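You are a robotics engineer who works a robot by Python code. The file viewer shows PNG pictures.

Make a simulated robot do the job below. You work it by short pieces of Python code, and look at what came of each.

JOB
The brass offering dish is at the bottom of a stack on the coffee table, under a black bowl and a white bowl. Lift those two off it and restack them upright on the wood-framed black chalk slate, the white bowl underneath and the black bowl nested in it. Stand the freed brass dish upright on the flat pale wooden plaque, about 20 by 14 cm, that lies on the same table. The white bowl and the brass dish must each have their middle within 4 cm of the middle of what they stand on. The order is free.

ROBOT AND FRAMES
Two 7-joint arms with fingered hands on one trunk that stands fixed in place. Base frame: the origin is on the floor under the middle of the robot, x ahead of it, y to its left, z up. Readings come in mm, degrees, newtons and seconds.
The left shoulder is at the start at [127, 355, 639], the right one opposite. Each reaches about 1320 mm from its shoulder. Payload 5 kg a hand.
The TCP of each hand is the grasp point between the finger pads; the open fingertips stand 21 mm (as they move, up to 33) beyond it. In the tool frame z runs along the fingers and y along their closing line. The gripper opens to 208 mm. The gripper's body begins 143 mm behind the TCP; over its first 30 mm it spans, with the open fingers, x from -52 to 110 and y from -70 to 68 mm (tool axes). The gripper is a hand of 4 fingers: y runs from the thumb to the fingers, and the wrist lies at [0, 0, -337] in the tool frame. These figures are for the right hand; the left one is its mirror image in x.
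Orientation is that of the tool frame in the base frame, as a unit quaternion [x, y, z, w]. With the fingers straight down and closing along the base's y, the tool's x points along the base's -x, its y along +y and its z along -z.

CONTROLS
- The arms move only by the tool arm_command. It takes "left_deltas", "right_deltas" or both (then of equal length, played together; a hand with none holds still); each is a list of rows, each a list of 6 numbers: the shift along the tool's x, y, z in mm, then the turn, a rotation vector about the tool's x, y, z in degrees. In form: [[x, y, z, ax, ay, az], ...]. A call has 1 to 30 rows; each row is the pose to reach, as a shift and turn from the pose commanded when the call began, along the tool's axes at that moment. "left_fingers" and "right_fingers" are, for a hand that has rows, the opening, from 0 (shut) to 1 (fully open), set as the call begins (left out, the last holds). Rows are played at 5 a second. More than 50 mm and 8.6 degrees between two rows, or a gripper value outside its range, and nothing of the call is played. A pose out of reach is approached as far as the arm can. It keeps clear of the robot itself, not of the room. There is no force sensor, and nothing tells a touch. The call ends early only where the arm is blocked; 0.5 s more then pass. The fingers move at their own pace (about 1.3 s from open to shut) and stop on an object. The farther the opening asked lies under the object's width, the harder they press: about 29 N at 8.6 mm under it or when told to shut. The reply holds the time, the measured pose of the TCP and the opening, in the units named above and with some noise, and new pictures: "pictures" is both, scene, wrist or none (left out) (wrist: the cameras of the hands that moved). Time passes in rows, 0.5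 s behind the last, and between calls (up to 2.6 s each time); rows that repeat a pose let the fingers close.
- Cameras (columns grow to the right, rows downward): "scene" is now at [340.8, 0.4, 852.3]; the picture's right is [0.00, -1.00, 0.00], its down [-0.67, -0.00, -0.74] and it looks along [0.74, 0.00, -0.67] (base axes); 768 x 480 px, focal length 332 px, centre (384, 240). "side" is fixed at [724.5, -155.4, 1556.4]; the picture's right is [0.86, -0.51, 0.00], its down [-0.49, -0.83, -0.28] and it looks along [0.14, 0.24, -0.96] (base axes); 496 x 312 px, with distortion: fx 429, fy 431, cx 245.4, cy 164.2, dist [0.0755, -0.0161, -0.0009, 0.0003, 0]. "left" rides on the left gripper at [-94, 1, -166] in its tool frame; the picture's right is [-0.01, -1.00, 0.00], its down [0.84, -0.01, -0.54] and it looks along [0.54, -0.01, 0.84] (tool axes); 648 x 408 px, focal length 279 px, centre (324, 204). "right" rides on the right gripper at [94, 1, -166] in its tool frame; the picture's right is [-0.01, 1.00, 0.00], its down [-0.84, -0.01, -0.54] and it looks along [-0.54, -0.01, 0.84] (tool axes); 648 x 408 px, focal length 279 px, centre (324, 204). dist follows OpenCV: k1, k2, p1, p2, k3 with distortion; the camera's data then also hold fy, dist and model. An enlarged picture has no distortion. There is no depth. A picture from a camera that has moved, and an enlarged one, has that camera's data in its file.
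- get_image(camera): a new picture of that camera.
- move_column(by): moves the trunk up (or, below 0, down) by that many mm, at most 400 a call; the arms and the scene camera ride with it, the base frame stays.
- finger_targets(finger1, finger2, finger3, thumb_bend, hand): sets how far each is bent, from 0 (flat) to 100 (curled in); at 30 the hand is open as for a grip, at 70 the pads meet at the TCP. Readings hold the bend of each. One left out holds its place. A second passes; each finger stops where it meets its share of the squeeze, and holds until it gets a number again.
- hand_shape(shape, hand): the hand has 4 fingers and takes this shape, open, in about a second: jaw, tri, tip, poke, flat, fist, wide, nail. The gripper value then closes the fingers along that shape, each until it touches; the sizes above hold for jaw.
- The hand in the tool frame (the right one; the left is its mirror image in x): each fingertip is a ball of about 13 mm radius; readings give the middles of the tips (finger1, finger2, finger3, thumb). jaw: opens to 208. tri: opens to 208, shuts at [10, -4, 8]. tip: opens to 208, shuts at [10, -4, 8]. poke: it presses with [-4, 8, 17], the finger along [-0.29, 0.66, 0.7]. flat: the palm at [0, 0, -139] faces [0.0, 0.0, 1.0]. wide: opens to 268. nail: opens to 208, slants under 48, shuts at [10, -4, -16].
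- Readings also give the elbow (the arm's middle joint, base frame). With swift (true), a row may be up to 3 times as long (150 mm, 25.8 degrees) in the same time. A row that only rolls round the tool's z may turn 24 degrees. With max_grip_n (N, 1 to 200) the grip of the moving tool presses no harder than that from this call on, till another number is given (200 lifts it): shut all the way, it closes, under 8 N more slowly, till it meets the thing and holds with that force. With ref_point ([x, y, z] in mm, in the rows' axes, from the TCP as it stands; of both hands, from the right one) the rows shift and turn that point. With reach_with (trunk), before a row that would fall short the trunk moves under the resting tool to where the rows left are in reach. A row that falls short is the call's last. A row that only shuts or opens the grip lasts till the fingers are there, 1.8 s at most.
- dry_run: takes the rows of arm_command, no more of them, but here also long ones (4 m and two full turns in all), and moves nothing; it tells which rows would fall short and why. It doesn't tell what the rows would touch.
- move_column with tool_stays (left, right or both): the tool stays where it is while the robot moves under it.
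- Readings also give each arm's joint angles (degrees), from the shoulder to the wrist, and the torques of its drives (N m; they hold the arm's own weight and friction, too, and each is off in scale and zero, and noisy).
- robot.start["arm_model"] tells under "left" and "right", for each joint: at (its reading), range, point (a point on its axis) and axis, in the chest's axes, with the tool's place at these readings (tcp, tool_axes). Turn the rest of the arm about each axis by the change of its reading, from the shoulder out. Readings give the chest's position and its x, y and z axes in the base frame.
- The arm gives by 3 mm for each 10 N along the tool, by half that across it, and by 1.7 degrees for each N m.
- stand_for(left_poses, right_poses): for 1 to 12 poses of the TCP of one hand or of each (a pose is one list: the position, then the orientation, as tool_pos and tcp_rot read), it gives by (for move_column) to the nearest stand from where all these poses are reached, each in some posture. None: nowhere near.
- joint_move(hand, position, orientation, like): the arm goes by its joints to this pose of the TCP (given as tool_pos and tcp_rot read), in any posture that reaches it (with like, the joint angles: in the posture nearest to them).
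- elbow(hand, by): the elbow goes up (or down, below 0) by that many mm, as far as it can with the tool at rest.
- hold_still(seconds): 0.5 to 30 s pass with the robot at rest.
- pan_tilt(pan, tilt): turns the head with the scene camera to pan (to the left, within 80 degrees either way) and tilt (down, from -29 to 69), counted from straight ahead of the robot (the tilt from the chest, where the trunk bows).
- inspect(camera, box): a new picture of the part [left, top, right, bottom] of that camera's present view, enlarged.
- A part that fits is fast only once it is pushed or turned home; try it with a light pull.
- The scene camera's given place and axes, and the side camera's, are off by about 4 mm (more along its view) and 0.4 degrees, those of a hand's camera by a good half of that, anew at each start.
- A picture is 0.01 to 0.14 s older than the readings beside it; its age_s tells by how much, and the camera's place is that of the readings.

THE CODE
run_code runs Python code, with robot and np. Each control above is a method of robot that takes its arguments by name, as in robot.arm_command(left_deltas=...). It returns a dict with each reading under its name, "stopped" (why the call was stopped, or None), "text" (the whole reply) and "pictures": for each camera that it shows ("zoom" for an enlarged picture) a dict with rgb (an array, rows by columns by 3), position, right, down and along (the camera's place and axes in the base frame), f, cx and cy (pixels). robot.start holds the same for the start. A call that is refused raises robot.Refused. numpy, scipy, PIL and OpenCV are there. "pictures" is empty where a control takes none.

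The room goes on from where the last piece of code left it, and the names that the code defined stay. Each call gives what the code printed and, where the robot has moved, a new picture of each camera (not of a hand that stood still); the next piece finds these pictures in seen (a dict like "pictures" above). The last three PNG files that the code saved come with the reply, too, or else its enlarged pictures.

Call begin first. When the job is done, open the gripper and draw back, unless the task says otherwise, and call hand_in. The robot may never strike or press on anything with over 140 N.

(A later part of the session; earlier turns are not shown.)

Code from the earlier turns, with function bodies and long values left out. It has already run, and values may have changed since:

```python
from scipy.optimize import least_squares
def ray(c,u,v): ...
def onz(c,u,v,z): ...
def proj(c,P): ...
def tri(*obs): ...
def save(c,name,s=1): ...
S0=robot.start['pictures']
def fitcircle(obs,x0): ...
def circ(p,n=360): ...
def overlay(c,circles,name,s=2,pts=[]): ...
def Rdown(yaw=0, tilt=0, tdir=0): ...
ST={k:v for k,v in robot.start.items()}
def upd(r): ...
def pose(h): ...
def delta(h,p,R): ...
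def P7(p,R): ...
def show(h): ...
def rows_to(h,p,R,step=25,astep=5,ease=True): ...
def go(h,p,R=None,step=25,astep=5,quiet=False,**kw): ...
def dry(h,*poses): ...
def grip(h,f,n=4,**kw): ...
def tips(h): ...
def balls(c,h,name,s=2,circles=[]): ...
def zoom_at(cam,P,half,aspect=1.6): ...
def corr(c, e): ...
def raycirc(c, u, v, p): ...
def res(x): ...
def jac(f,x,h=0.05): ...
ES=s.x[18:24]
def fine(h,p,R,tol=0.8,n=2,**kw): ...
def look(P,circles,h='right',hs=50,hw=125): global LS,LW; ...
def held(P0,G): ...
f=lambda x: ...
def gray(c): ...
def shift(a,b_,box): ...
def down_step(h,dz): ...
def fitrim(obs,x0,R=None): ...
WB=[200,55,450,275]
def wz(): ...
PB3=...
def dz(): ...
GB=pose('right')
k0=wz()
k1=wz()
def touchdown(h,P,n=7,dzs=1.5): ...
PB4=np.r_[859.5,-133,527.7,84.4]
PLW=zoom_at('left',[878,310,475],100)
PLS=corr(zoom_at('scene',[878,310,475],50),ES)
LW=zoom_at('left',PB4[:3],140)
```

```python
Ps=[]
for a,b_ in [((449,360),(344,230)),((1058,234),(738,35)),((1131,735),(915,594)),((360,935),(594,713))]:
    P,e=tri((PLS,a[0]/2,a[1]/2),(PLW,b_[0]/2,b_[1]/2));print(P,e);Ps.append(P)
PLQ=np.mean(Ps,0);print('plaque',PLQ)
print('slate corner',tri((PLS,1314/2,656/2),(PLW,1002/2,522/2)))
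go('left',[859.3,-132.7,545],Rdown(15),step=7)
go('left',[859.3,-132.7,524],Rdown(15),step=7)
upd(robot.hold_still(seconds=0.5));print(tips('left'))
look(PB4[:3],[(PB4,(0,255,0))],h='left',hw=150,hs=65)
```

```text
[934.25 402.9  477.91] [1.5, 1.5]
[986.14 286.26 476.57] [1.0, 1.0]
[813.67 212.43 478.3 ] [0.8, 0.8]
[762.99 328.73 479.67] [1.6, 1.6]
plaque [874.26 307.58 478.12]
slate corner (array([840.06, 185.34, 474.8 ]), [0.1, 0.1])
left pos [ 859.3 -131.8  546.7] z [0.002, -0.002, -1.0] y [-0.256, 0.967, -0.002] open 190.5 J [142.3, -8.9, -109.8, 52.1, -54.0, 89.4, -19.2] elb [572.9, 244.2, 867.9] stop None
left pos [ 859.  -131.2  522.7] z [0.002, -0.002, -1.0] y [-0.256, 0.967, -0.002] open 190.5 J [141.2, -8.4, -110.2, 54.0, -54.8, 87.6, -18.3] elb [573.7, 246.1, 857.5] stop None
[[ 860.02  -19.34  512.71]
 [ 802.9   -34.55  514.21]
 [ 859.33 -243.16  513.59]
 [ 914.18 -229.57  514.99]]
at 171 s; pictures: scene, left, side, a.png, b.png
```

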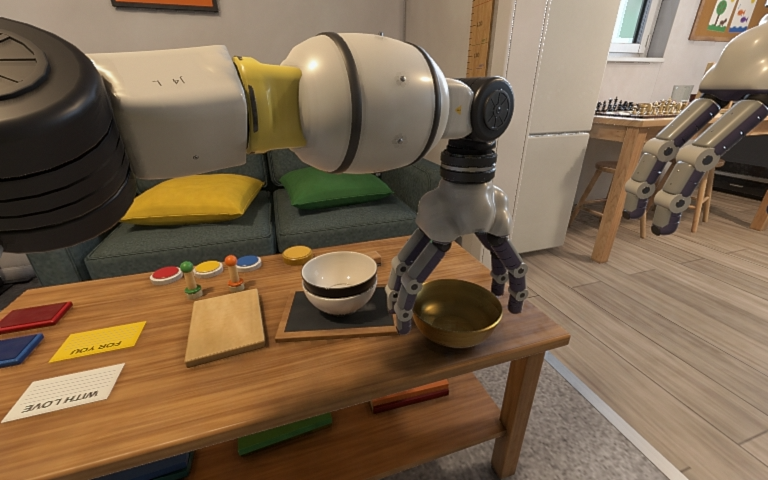

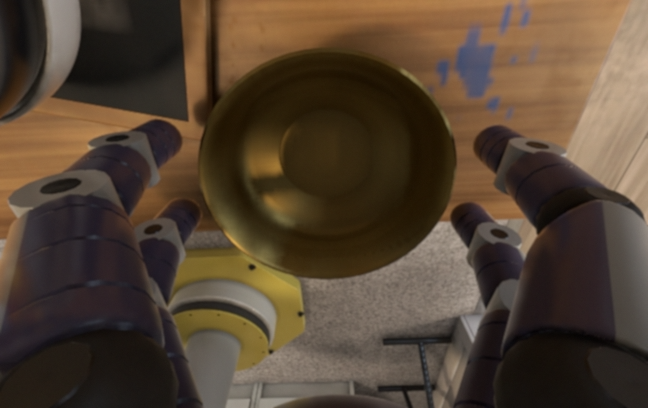

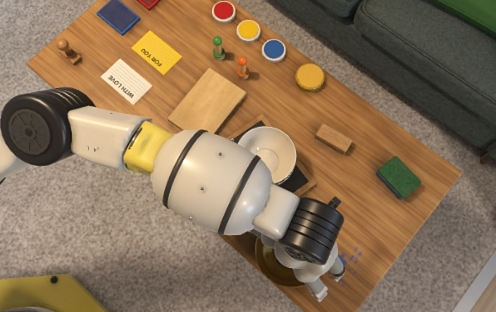

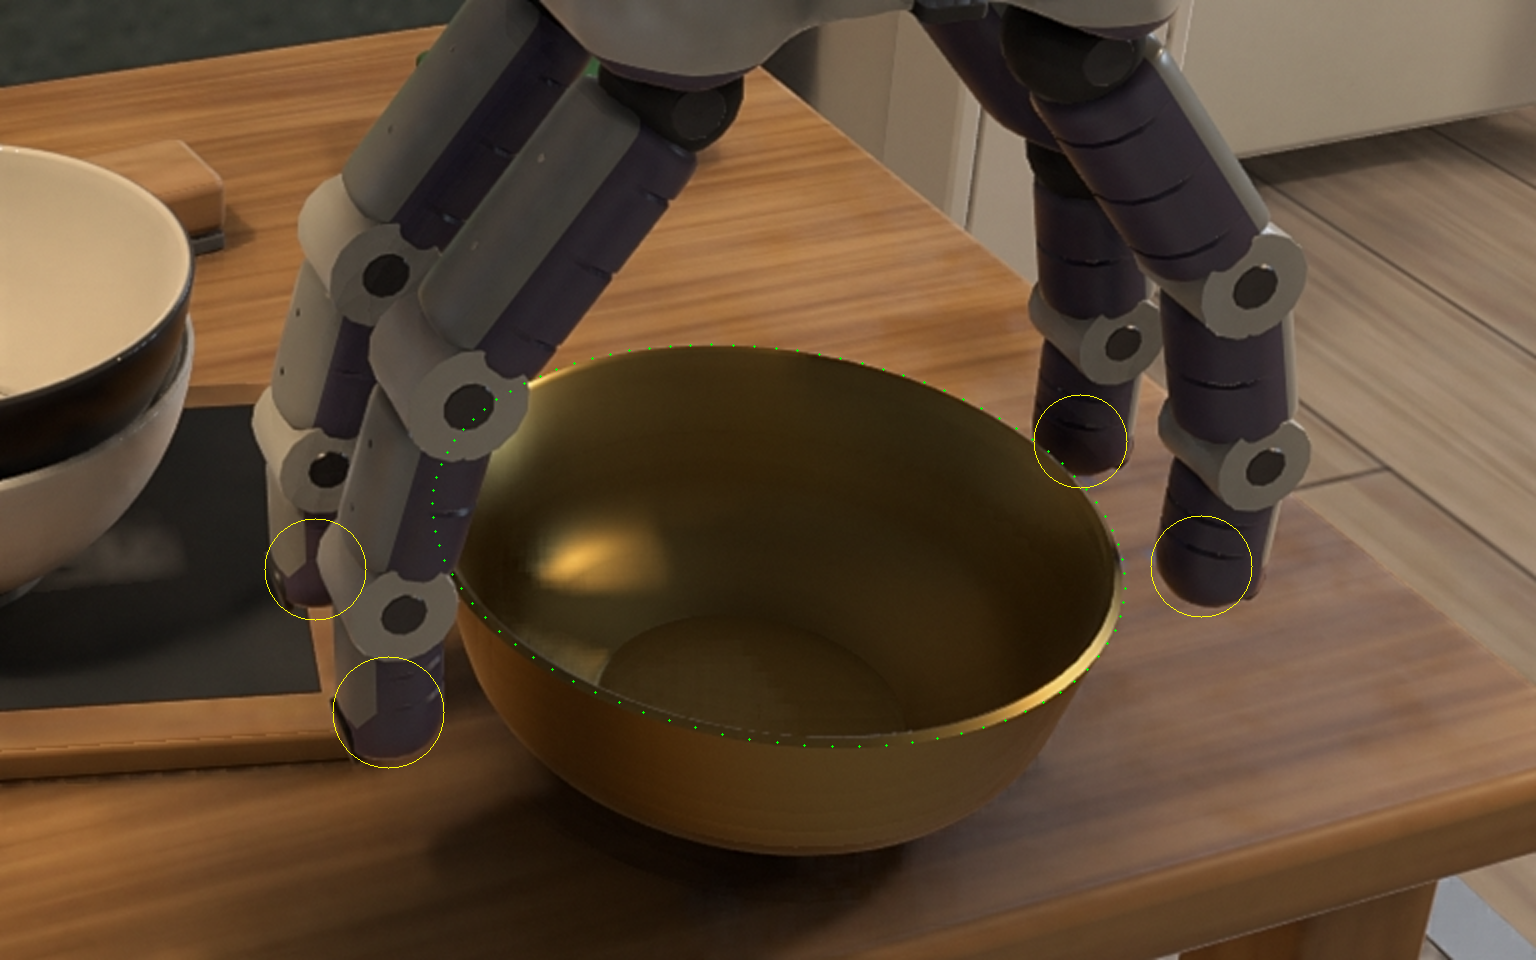

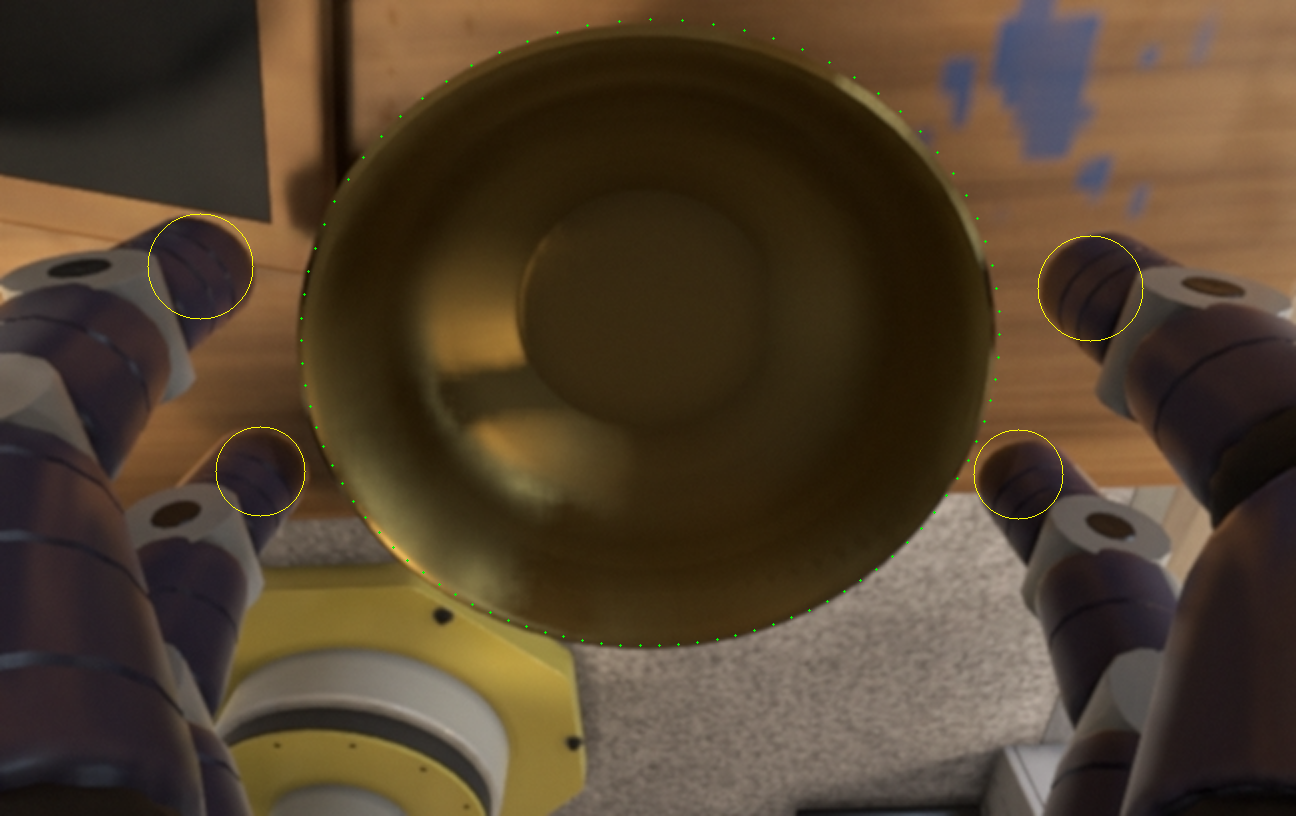

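```python
grip('left',0.83,n=3,max_grip_n=18)
grip('left',0.65,n=8,max_grip_n=18)
GL=pose('left');show('left')
def lz(): return robot.inspect(camera='left',box=WB)['pictures']['zoom']
k0=lz();op=ST['left_opening']
upd(robot.arm_command(left_deltas=[[0,0,-z,0,0,0] for z in (1,3,6,10,15,20,25,30,30)]))
def chk():
    k1=lz();sh=shift(k0,k1,[230,90,420,270]);print('slip',sh,ST['left_opening']);return np.abs(sh).max()<3 and abs(ST['left_opening']-op)<2
path=[([850,-128,590],Rdown(15)),([805,-90,650],Rdown(15)),([790,87,665],Rdown(15)),([860,290,650],Rdown(15)),([874.3,307.6,575],Rdown(15))]
t=dry('left',*path);print(t)
if chk() and t.startswith('every') and 140<op<152:
    for p,R in path:
        go('left',p,R,step=14)
        if not chk(): break
upd(robot.hold_still(seconds=0.5))
def heldL():
    q=PB4.copy();q[:3]+=pose('left')[0]-GL[0];return q
look([874,308,520],[(heldL(),(0,255,0)),(np.r_[PLQ,40],(255,0,0))],h='left',hw=190,hs=75)
```

```text
left open 172.1 tips [[-28.5, 99.1, 9.1], [29.5, 98.7, 9.2], [28.7, -98.3, 8.7], [-28.3, -99.5, 8.1]] bend [37.0, 37.0, 37.0, 37.0] None
left open 148.0 tips [[-29.6, 83.6, 9.4], [28.8, 85.9, 9.0], [29.3, -86.0, 8.4], [-30.8, -88.7, 8.9]] bend [43.0, 42.0, 42.0, 42.0] None
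left pos [ 859.1 -131.6  522.9] z [0.0, -0.002, -1.0] y [-0.262, 0.965, -0.002] open 148.0 J [141.2, -8.6, -110.2, 53.7, -54.8, 87.8, -18.1] elb [575.1, 244.3, 861.4] stop None
every row is in reach
slip [0.03 0.07] 148.0
left pos [ 851.1 -126.9  588.7] z [-0.004, -0.001, -1.0] y [-0.262, 0.965, 0.001] open 148.0 J [146.3, -8.8, -109.6, 51.1, -51.4, 92.2, -19.6] elb [559.2, 239.7, 883.5] stop None
slip [0.11 0.75] 148.0
left pos [803.5 -90.9 653.4] z [0.001, 0.006, -1.0] y [-0.254, 0.967, 0.006] open 148.0 J [151.9, -2.9, -106.6, 60.5, -50.0, 94.2, -16.1] elb [539.2, 295.4, 935.6] stop None
slip [-0.39 -0.05] 148.0
left pos [790.6  88.1 664. ] z [-0.002, -0.0, -1.0] y [-0.264, 0.965, 0.0] open 147.7 J [155.2, 16.5, -108.5, 79.3, -51.5, 92.7, -17.5] elb [514.1, 464.2, 957.4] stop None
slip [-0.57  0.02] 147.7
left pos [859.8 289.1 647.9] z [0.004, -0.001, -1.0] y [-0.26, 0.966, -0.003] open 147.6 J [153.1, 30.0, -112.1, 77.2, -58.3, 96.1, -32.5] elb [494.2, 581.0, 913.5] stop None
slip [-0.61 -0.59] 147.6
left pos [875.6 308.  575.4] z [0.002, 0.0, -1.0] y [-0.252, 0.968, -0.0] open 147.7 J [149.8, 32.1, -114.4, 80.2, -61.0, 91.1, -33.4] elb [503.1, 598.6, 884.5] stop None
slip [-0.66  0.5 ] 147.7
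at 192 s; pictures: scene, left, side, a.png, b.png
```

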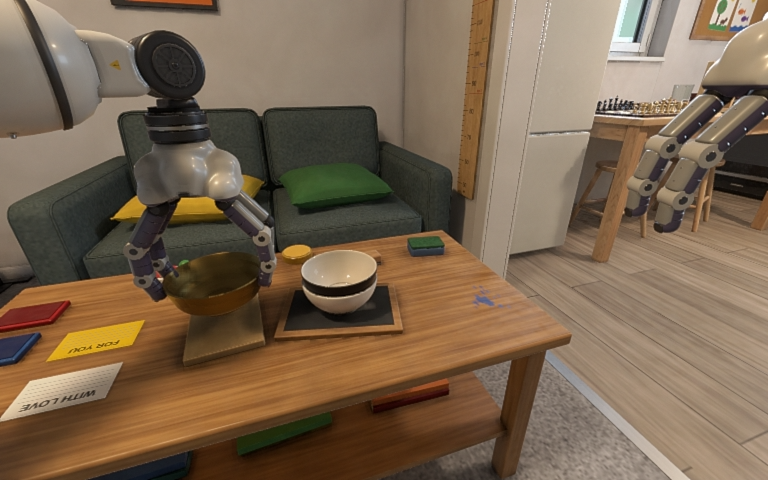

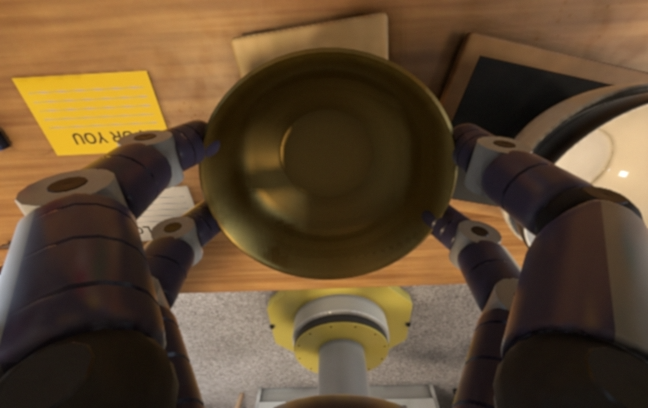

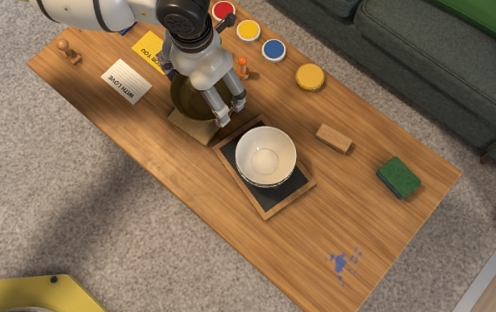

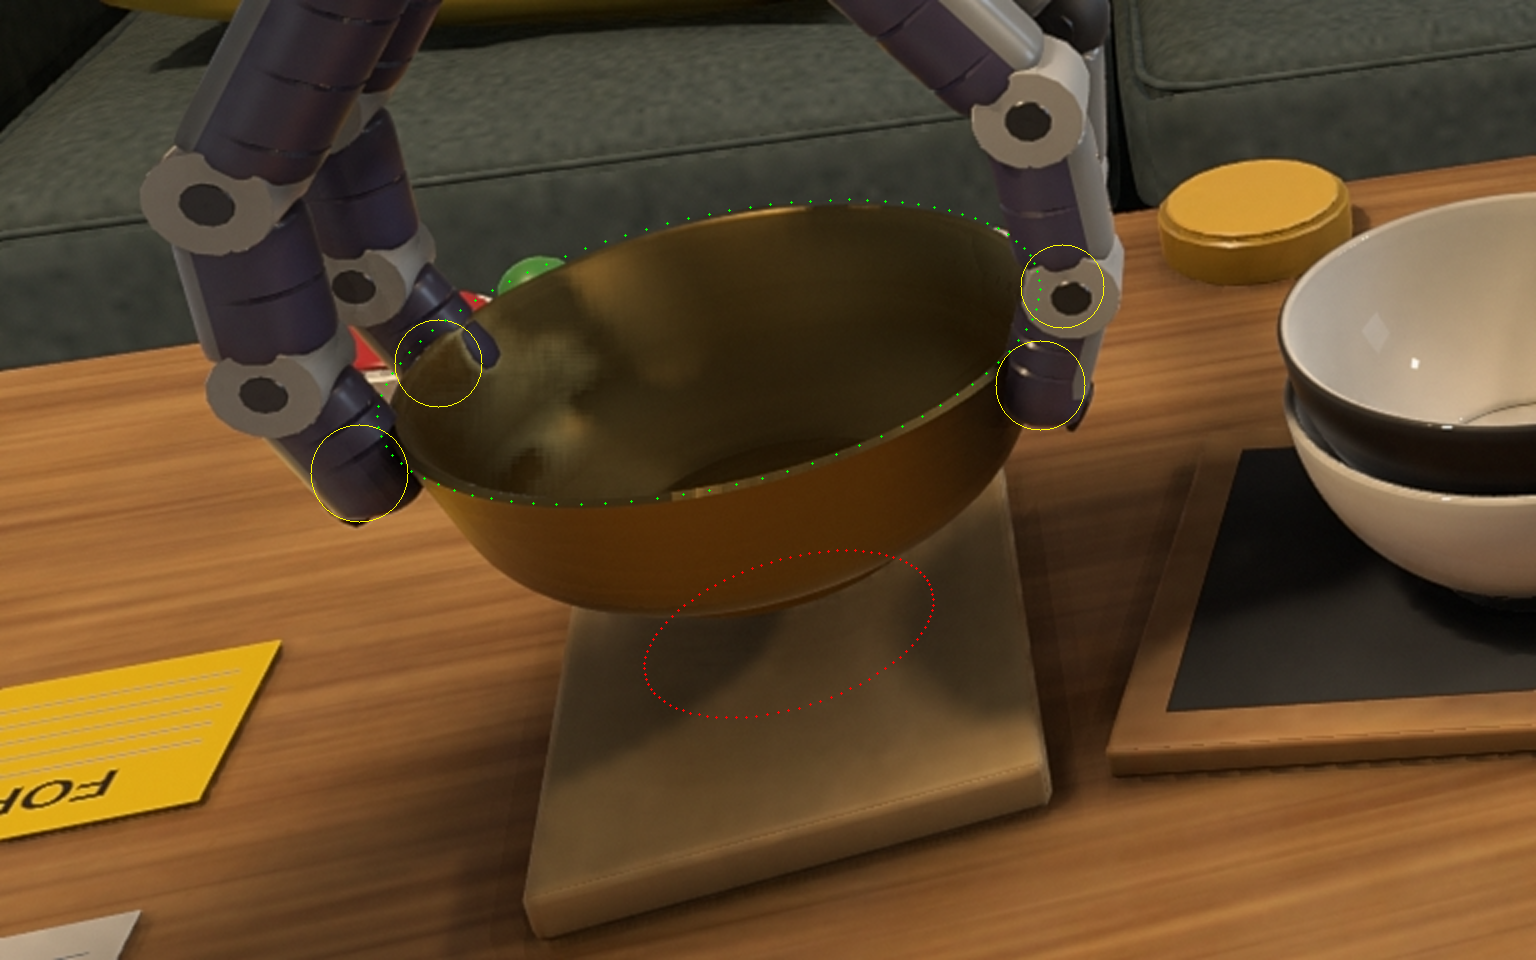

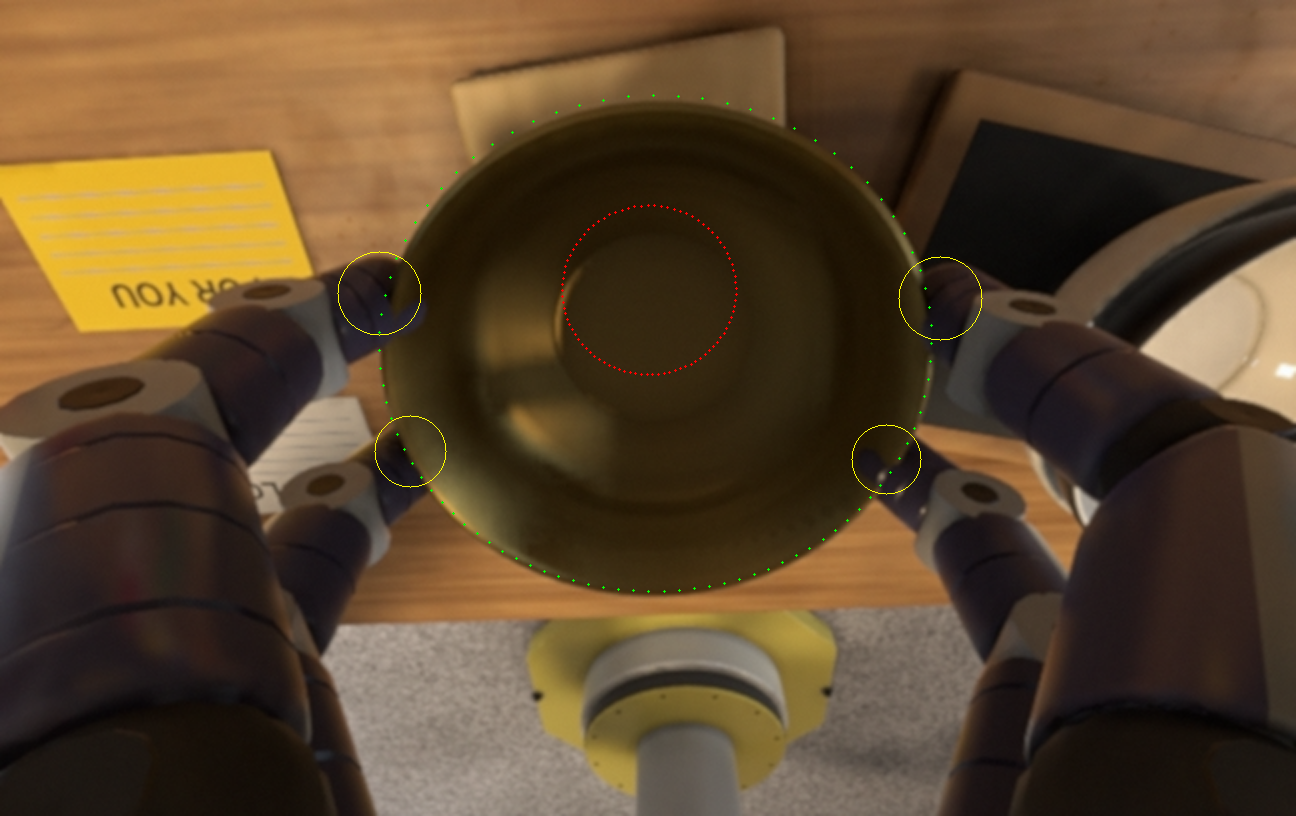

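```python
go('left',[874.3,308.6,546],Rdown(15),step=6)
print(touchdown('left',[874,308,545],n=8))
chk()
look([874,308,520],[(heldL(),(0,255,0)),(np.r_[PLQ,40],(255,0,0))],h='left',hw=190,hs=75)
```

```text
left pos [873.7 308.2 546.6] z [-0.006, 0.001, -1.0] y [-0.26, 0.966, 0.003] open 147.6 J [148.2, 32.8, -114.7, 81.7, -62.0, 89.5, -32.2] elb [507.6, 605.3, 872.4] stop None
[873.7, 308.2, 546.6] [65.37, -8.32, 16.81, -8.97]
[873.5, 308.9, 546.7] [65.01, -8.14, 16.54, -10.02] [13.51 12.1 ] 148.0
[873.1, 309.3, 544.6] [65.61, -6.66, 17.09, -10.56] [5.52 5.23] 148.0
[874.0, 307.4, 541.5] [66.05, -7.27, 16.65, -8.75] [5.13 4.8 ] 148.0
[874.0, 307.4, 541.0] [63.75, -6.76, 15.83, -10.27] [1.56 1.08] 148.0
[872.9, 308.8, 541.7] [60.32, -8.36, 15.74, -8.49] [3.74 1.97] 148.0
[873.0, 308.7, 541.5] [60.3, -9.19, 13.35, -8.25] [1.06 0.33] 148.0
True
slip [-1.01 -0.25] 148.0
at 202 s; pictures: scene, left, side, a.png, b.png
```

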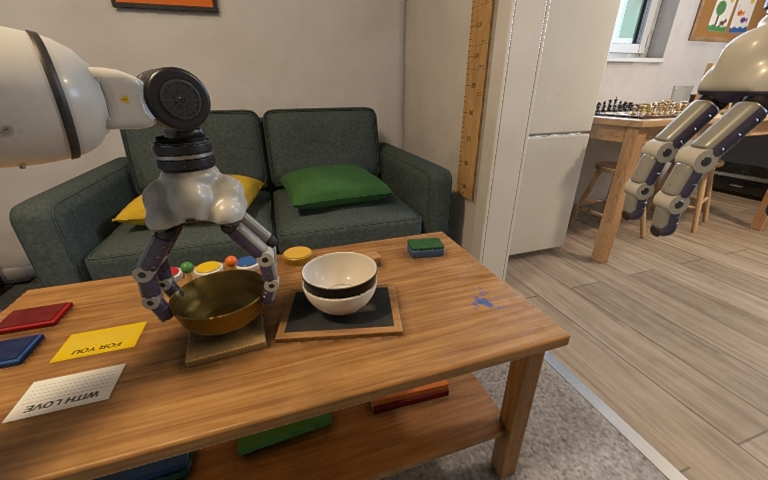

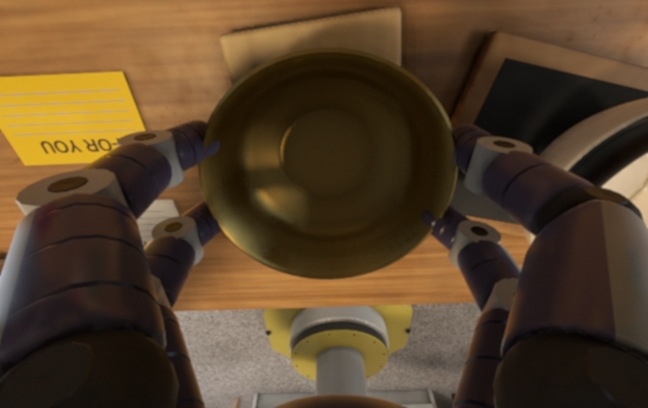

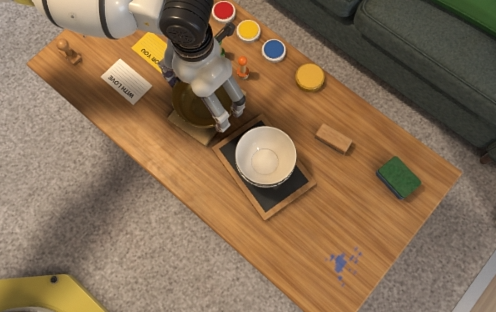

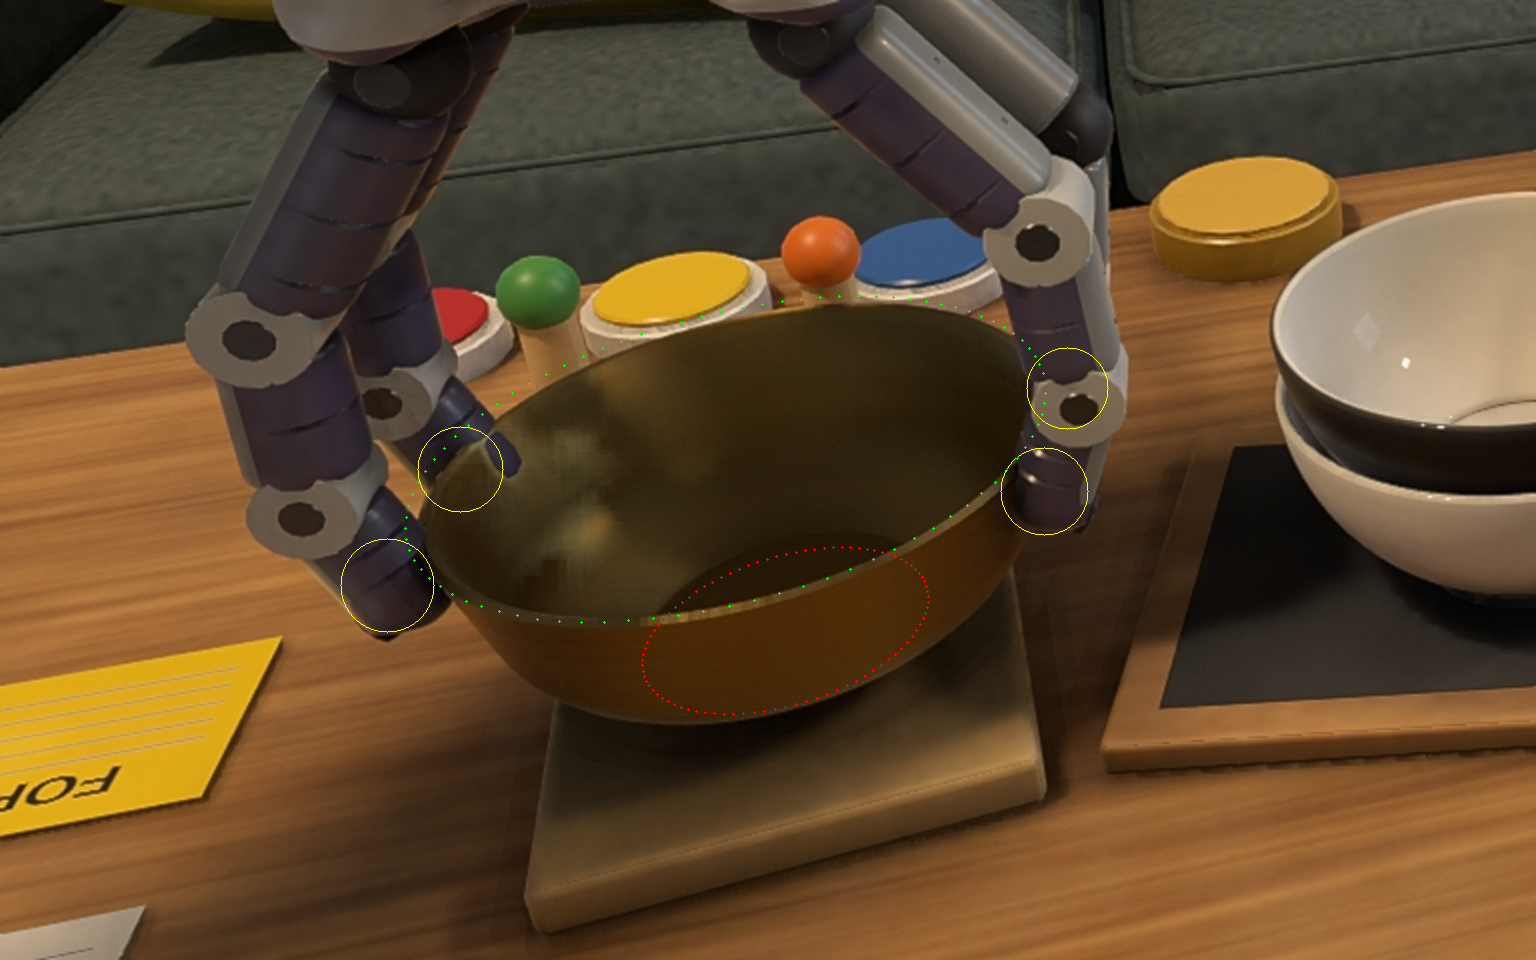

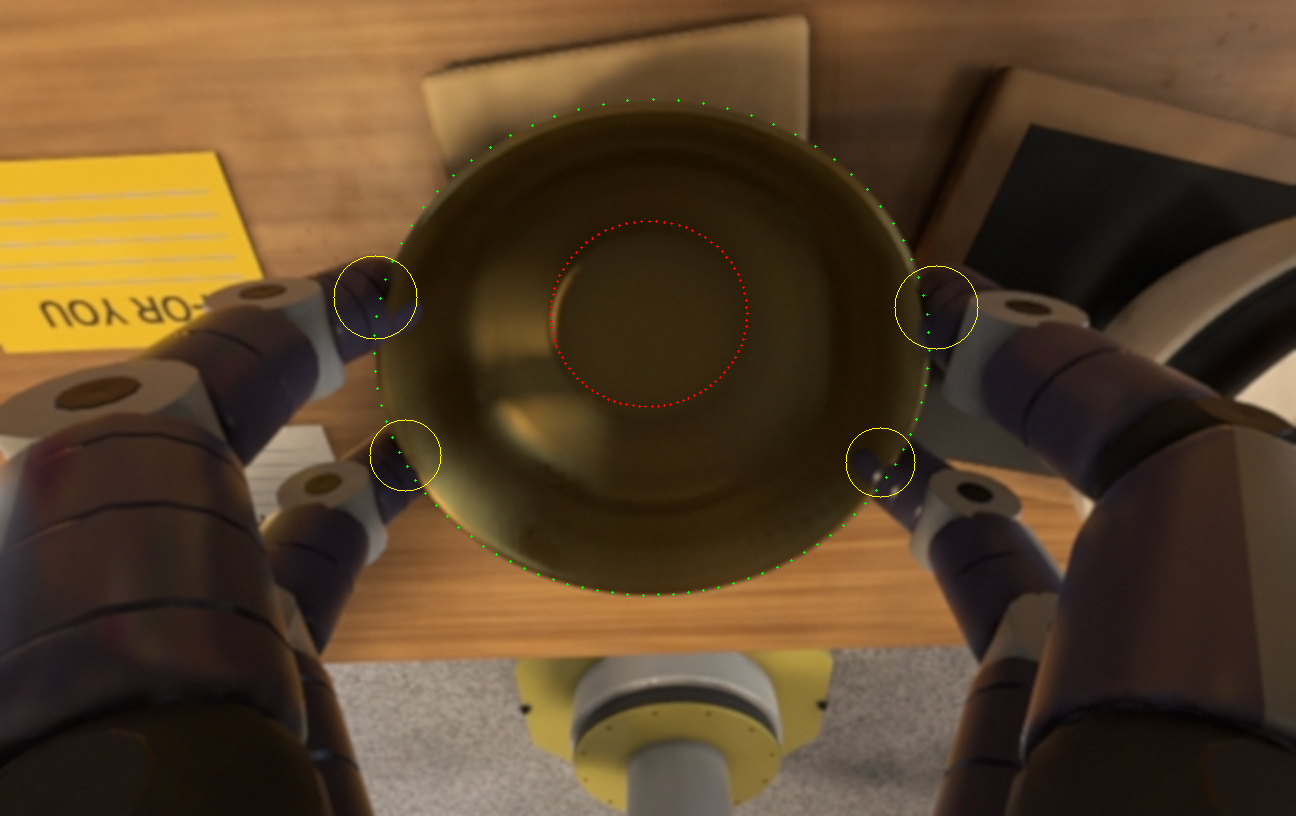

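```python
down_step('left',-3.5);show('left')
grip('left',0.78,n=4)
grip('left',0.89,n=4)
p,R=pose('left')
go('left',[p[0],p[1],660],R,step=12)
upd(robot.hold_still(seconds=0.5))
PB5=np.r_[873.5,307.5,546,84.4]
LW=zoom_at('left',PB5[:3],120);FW=LW;save(LW,'a.png',2)
print(dry('left',([740,480,760],Rdown())))
go('left',[740,480,760],Rdown(),step=30,left_fingers=1.0)
grip('right',1.0,n=3)
upd(robot.hold_still(seconds=3))
FS=corr(robot.inspect(camera='scene',box=[160,225,420,387])['pictures']['zoom'],ES);save(FS,'b.png',2)
FD=robot.inspect(camera='side',box=[130,50,400,220])['pictures']['zoom'];save(FD,'c.png',3)
```

```text
left pos [873.7 308.  542.1] z [-0.006, 0.001, -1.0] y [-0.26, 0.966, 0.003] open 148.0 J [147.0, 33.0, -114.7, 82.1, -62.5, 88.9, -32.0] elb [507.1, 603.1, 873.7] stop None
left open 162.3 tips [[-28.8, 93.7, 8.5], [29.2, 93.6, 9.1], [29.2, -92.9, 8.1], [-30.0, -94.2, 8.3]] bend [39.0, 39.0, 39.0, 39.0] None
left open 182.8 tips [[-28.6, 104.9, 9.7], [28.7, 105.2, 9.7], [29.1, -105.1, 7.4], [-30.1, -104.7, 8.1]] bend [34.0, 35.0, 35.0, 35.0] None
left pos [872.4 308.9 659.6] z [-0.006, 0.001, -1.0] y [-0.26, 0.966, 0.003] open 182.9 J [152.8, 29.7, -112.5, 73.5, -58.3, 98.0, -35.4] elb [496.2, 580.3, 917.6] stop None
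every row is in reach
left pos [738.5 478.6 759.2] z [0.004, -0.006, -1.0] y [-0.002, 1.0, -0.006] open 207.8 J [164.1, 48.5, -109.6, 85.2, -59.4, 110.5, -53.1] elb [371.3, 713.8, 912.1] stop None
right open 206.4 tips [[28.6, 117.2, 8.1], [-29.1, 117.0, 8.2], [-30.0, -117.6, 8.5], [29.0, -117.1, 8.1]] bend [30.0, 30.0, 30.0, 31.0] None
at 217 s; pictures: scene, right, left, side, a.png, b.png, c.png
```

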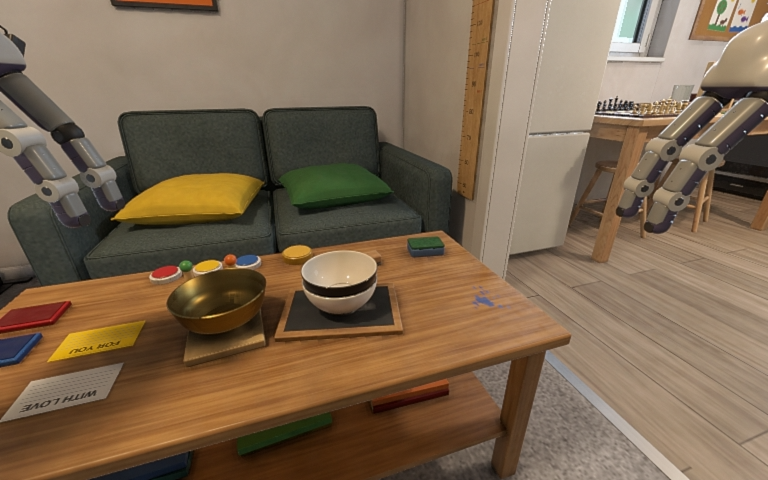

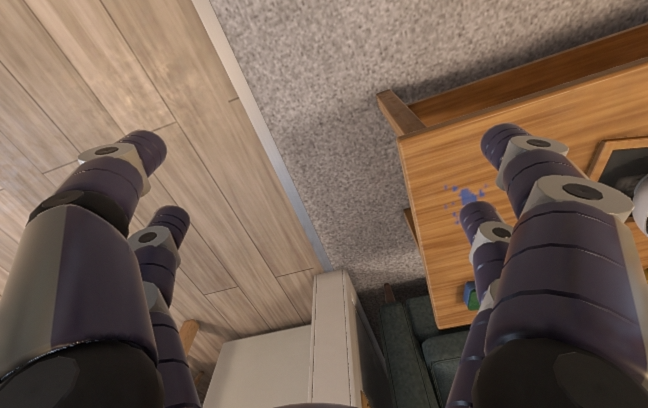

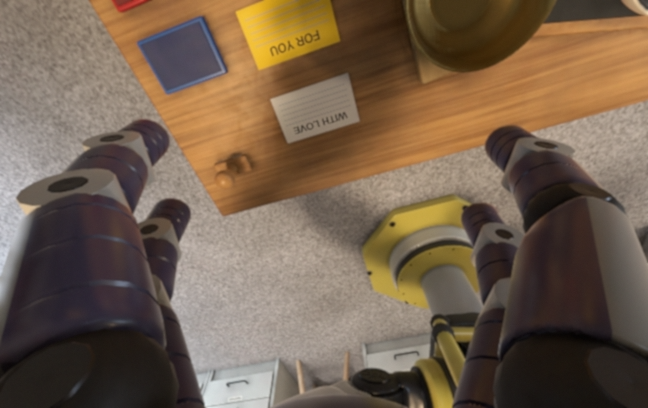

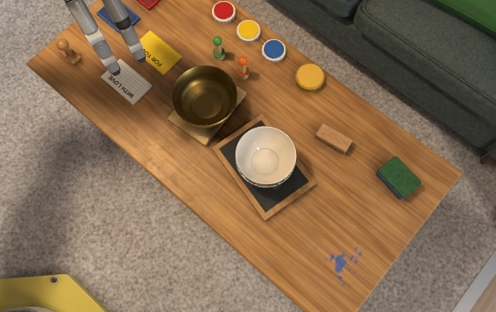

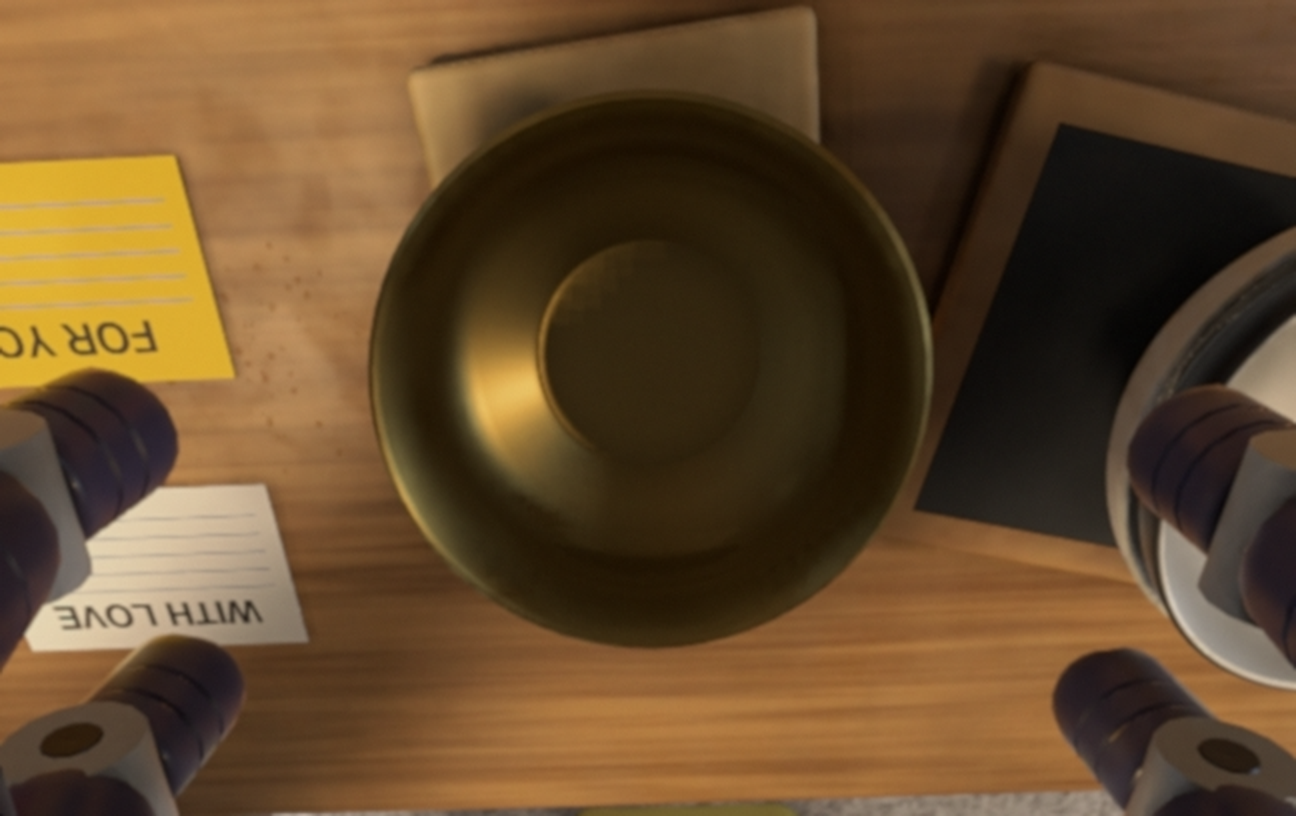

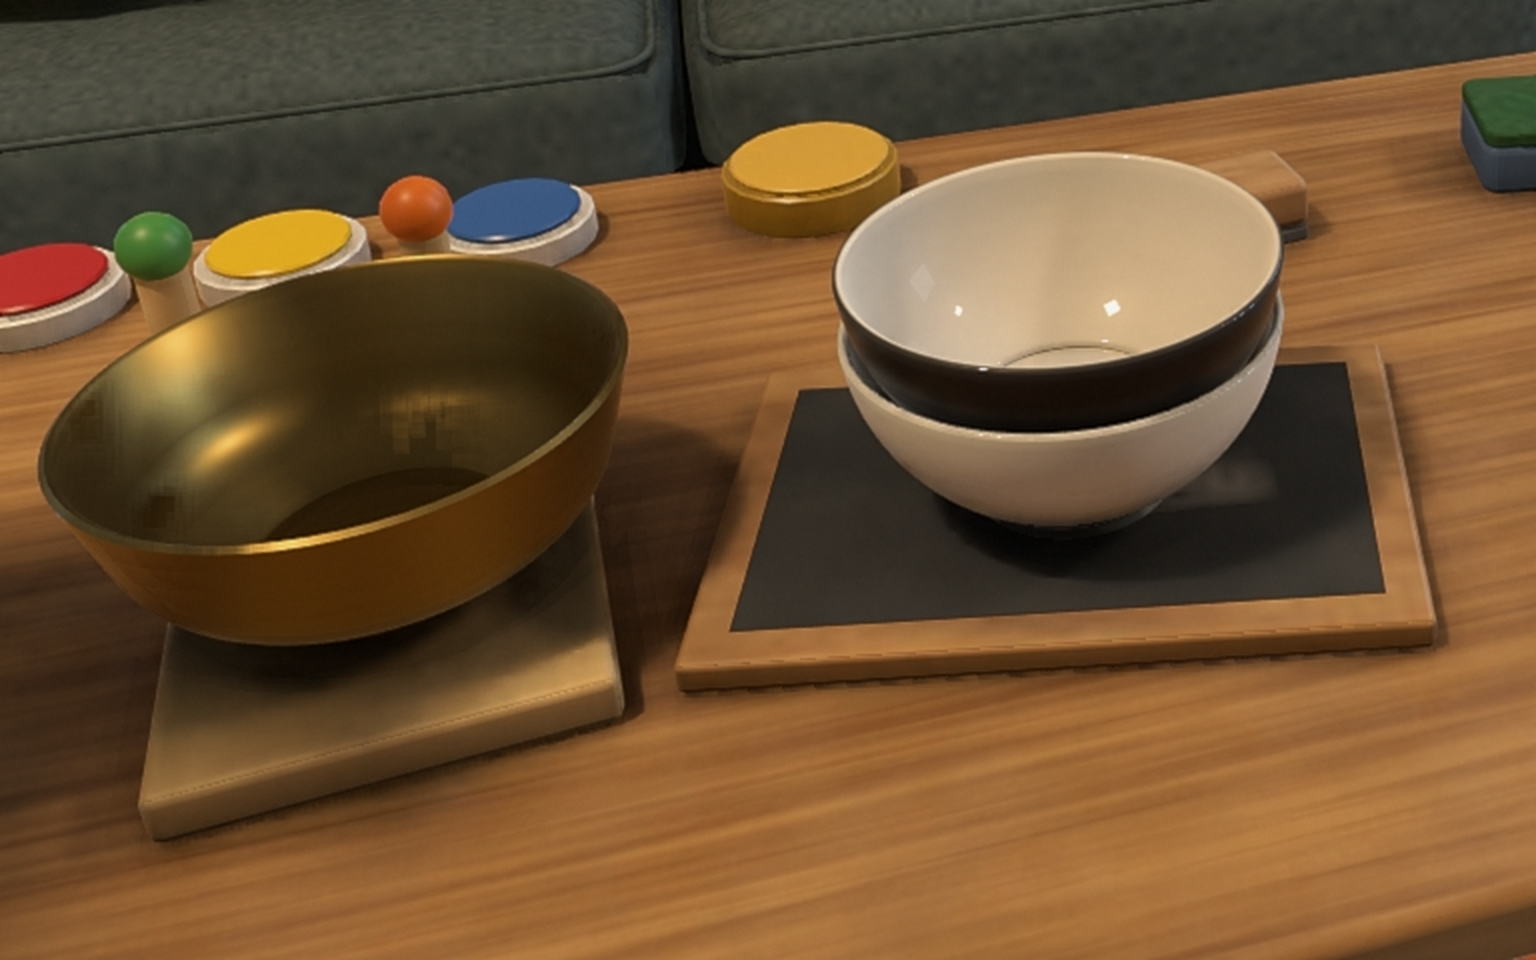

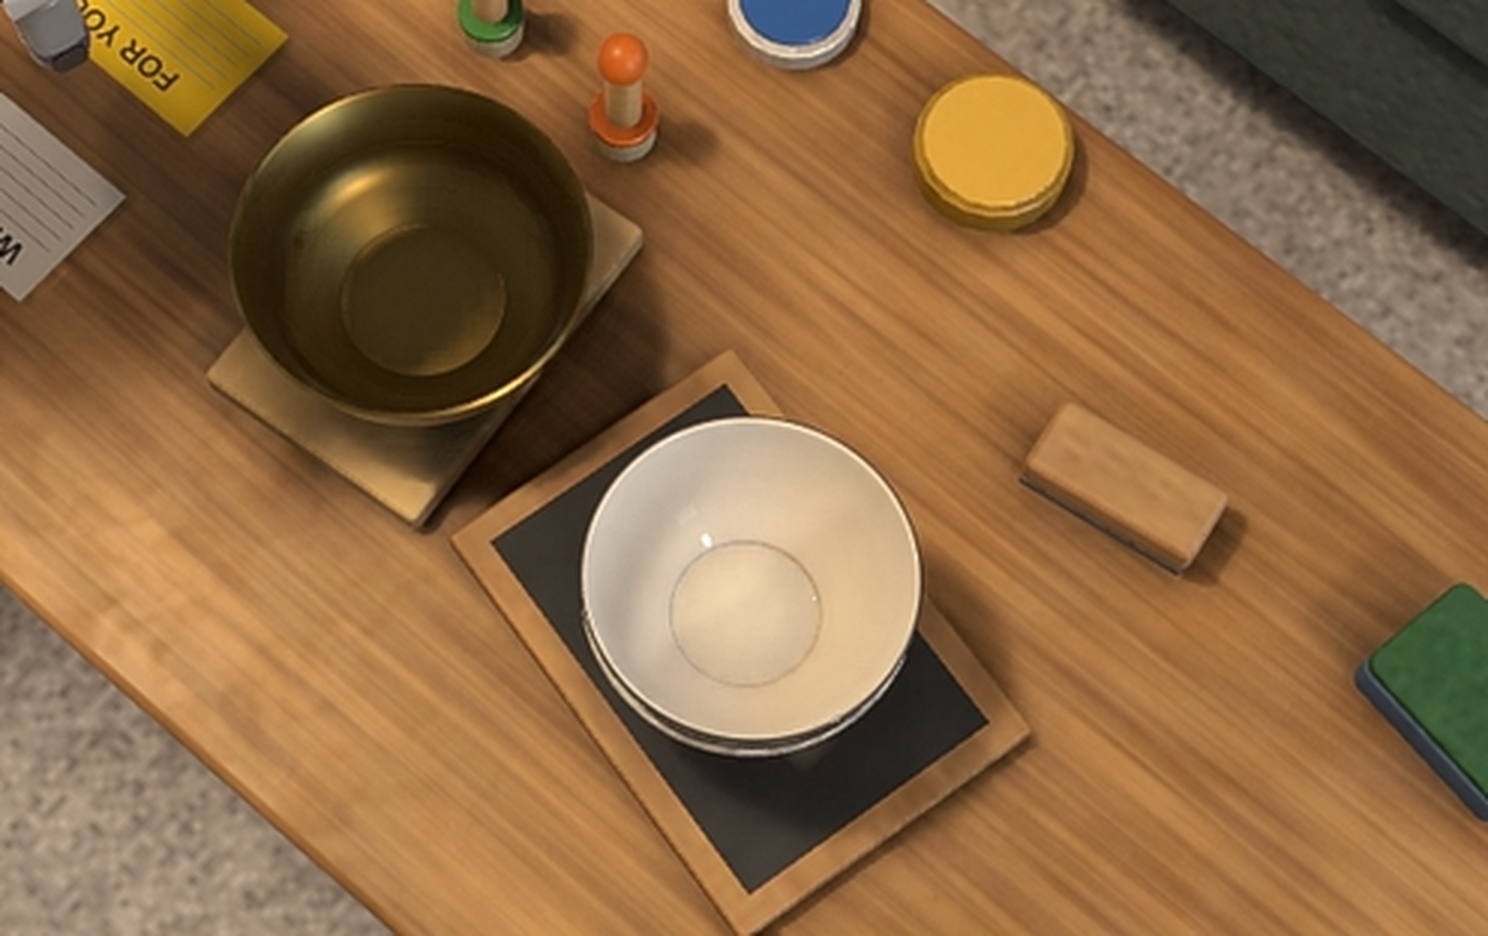

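```python
# brass rim and plaque from the same pictures
Bf,e=fitrim([(FS,[(38,470),(630,335),(440,253),(230,554)],0),(FW,[(368,370),(935,365),(650,89),(650,648)],0)],PB5);print('brass',Bf,e)
pc=[onz(FD,u/3,v/3,478) for u,v in[(207,378),(643,236)]]
Bs=np.mean([onz(FD,u/3,v/3,546) for u,v in[(228,255),(595,250),(412,84),(412,427)]],0)
print('brass-plaque (wrist/scene)',np.linalg.norm(Bf[:2]-PLQ[:2]),' (side)',np.linalg.norm(Bs[:2]-np.mean(pc,0)[:2]))
sc=np.mean([onz(FS,u/2,v/2,474.5) for u,v in[(800,391),(1344,363),(1386,592),(730,631)]],0)
f=lambda x:np.array([raycirc(FS,u/2,v/2,np.r_[x,541.5,72.4])-t for u,v,t in[(838,345,2),(1284,315,2),(1020,439,2)]])
s=least_squares(f,[921,87],jac=lambda x:jac(f,x));print('white',s.x,'slate',sc,'off',np.linalg.norm(s.x-sc[:2]))
upd(robot.hold_still(seconds=8))
sd=robot.get_image(camera='side')['pictures']['side']
save(np.hstack([S0['side']['rgb'],sd['rgb']]),'a.png',1.6)
```

```text
brass [873.19 306.04 545.39  84.68] [-1.47  0.38 -0.25 -0.04  1.45 -0.39 -0.17  0.42]
brass-plaque (wrist/scene) 1.8785231785393568  (side) 3.1082425645783838
white [924.1   86.83] slate [918.58  87.91 474.5 ] off 5.6181413511245
at 225 s; pictures: scene, side, a.png
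```

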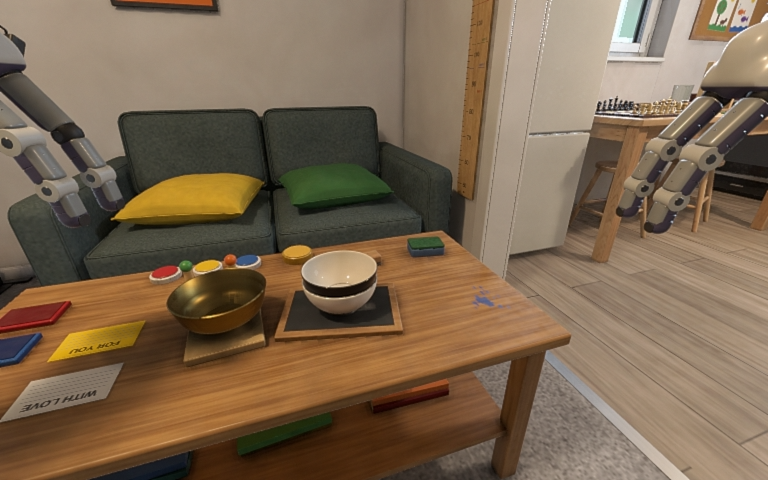

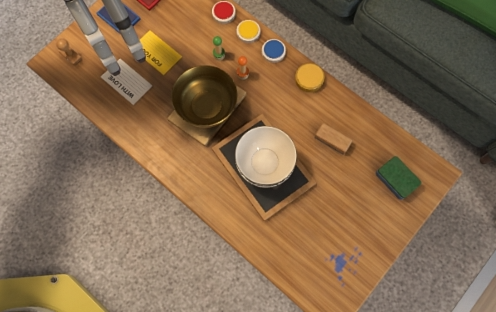

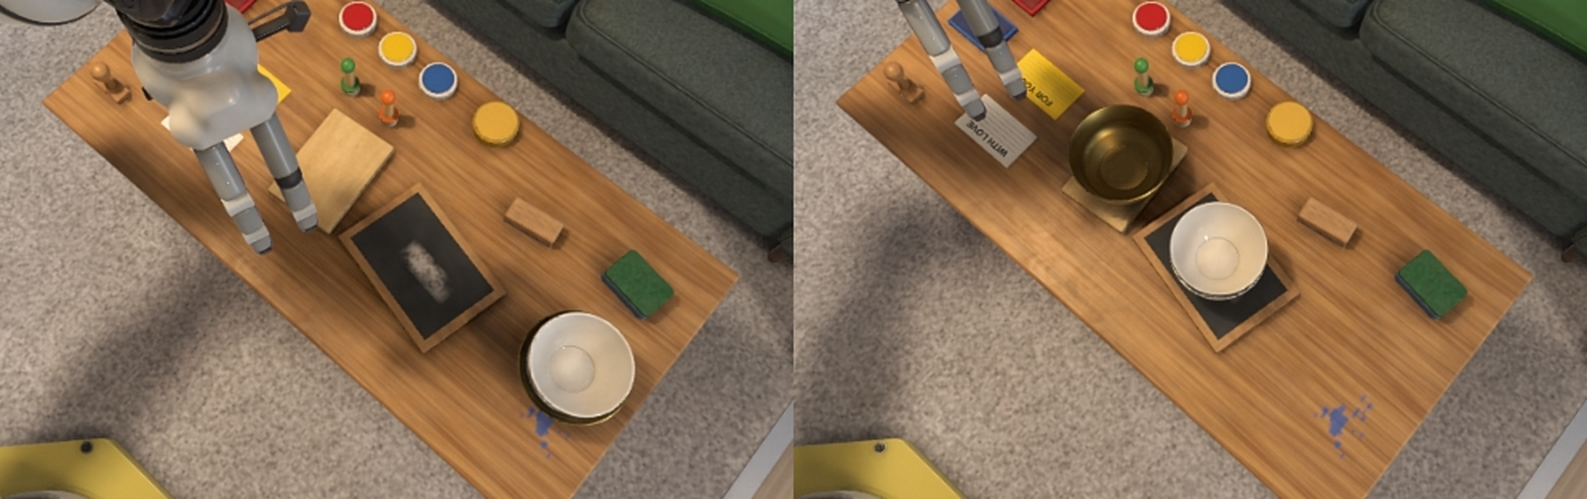

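Request:
hand_in()

```text
Handed in.
```

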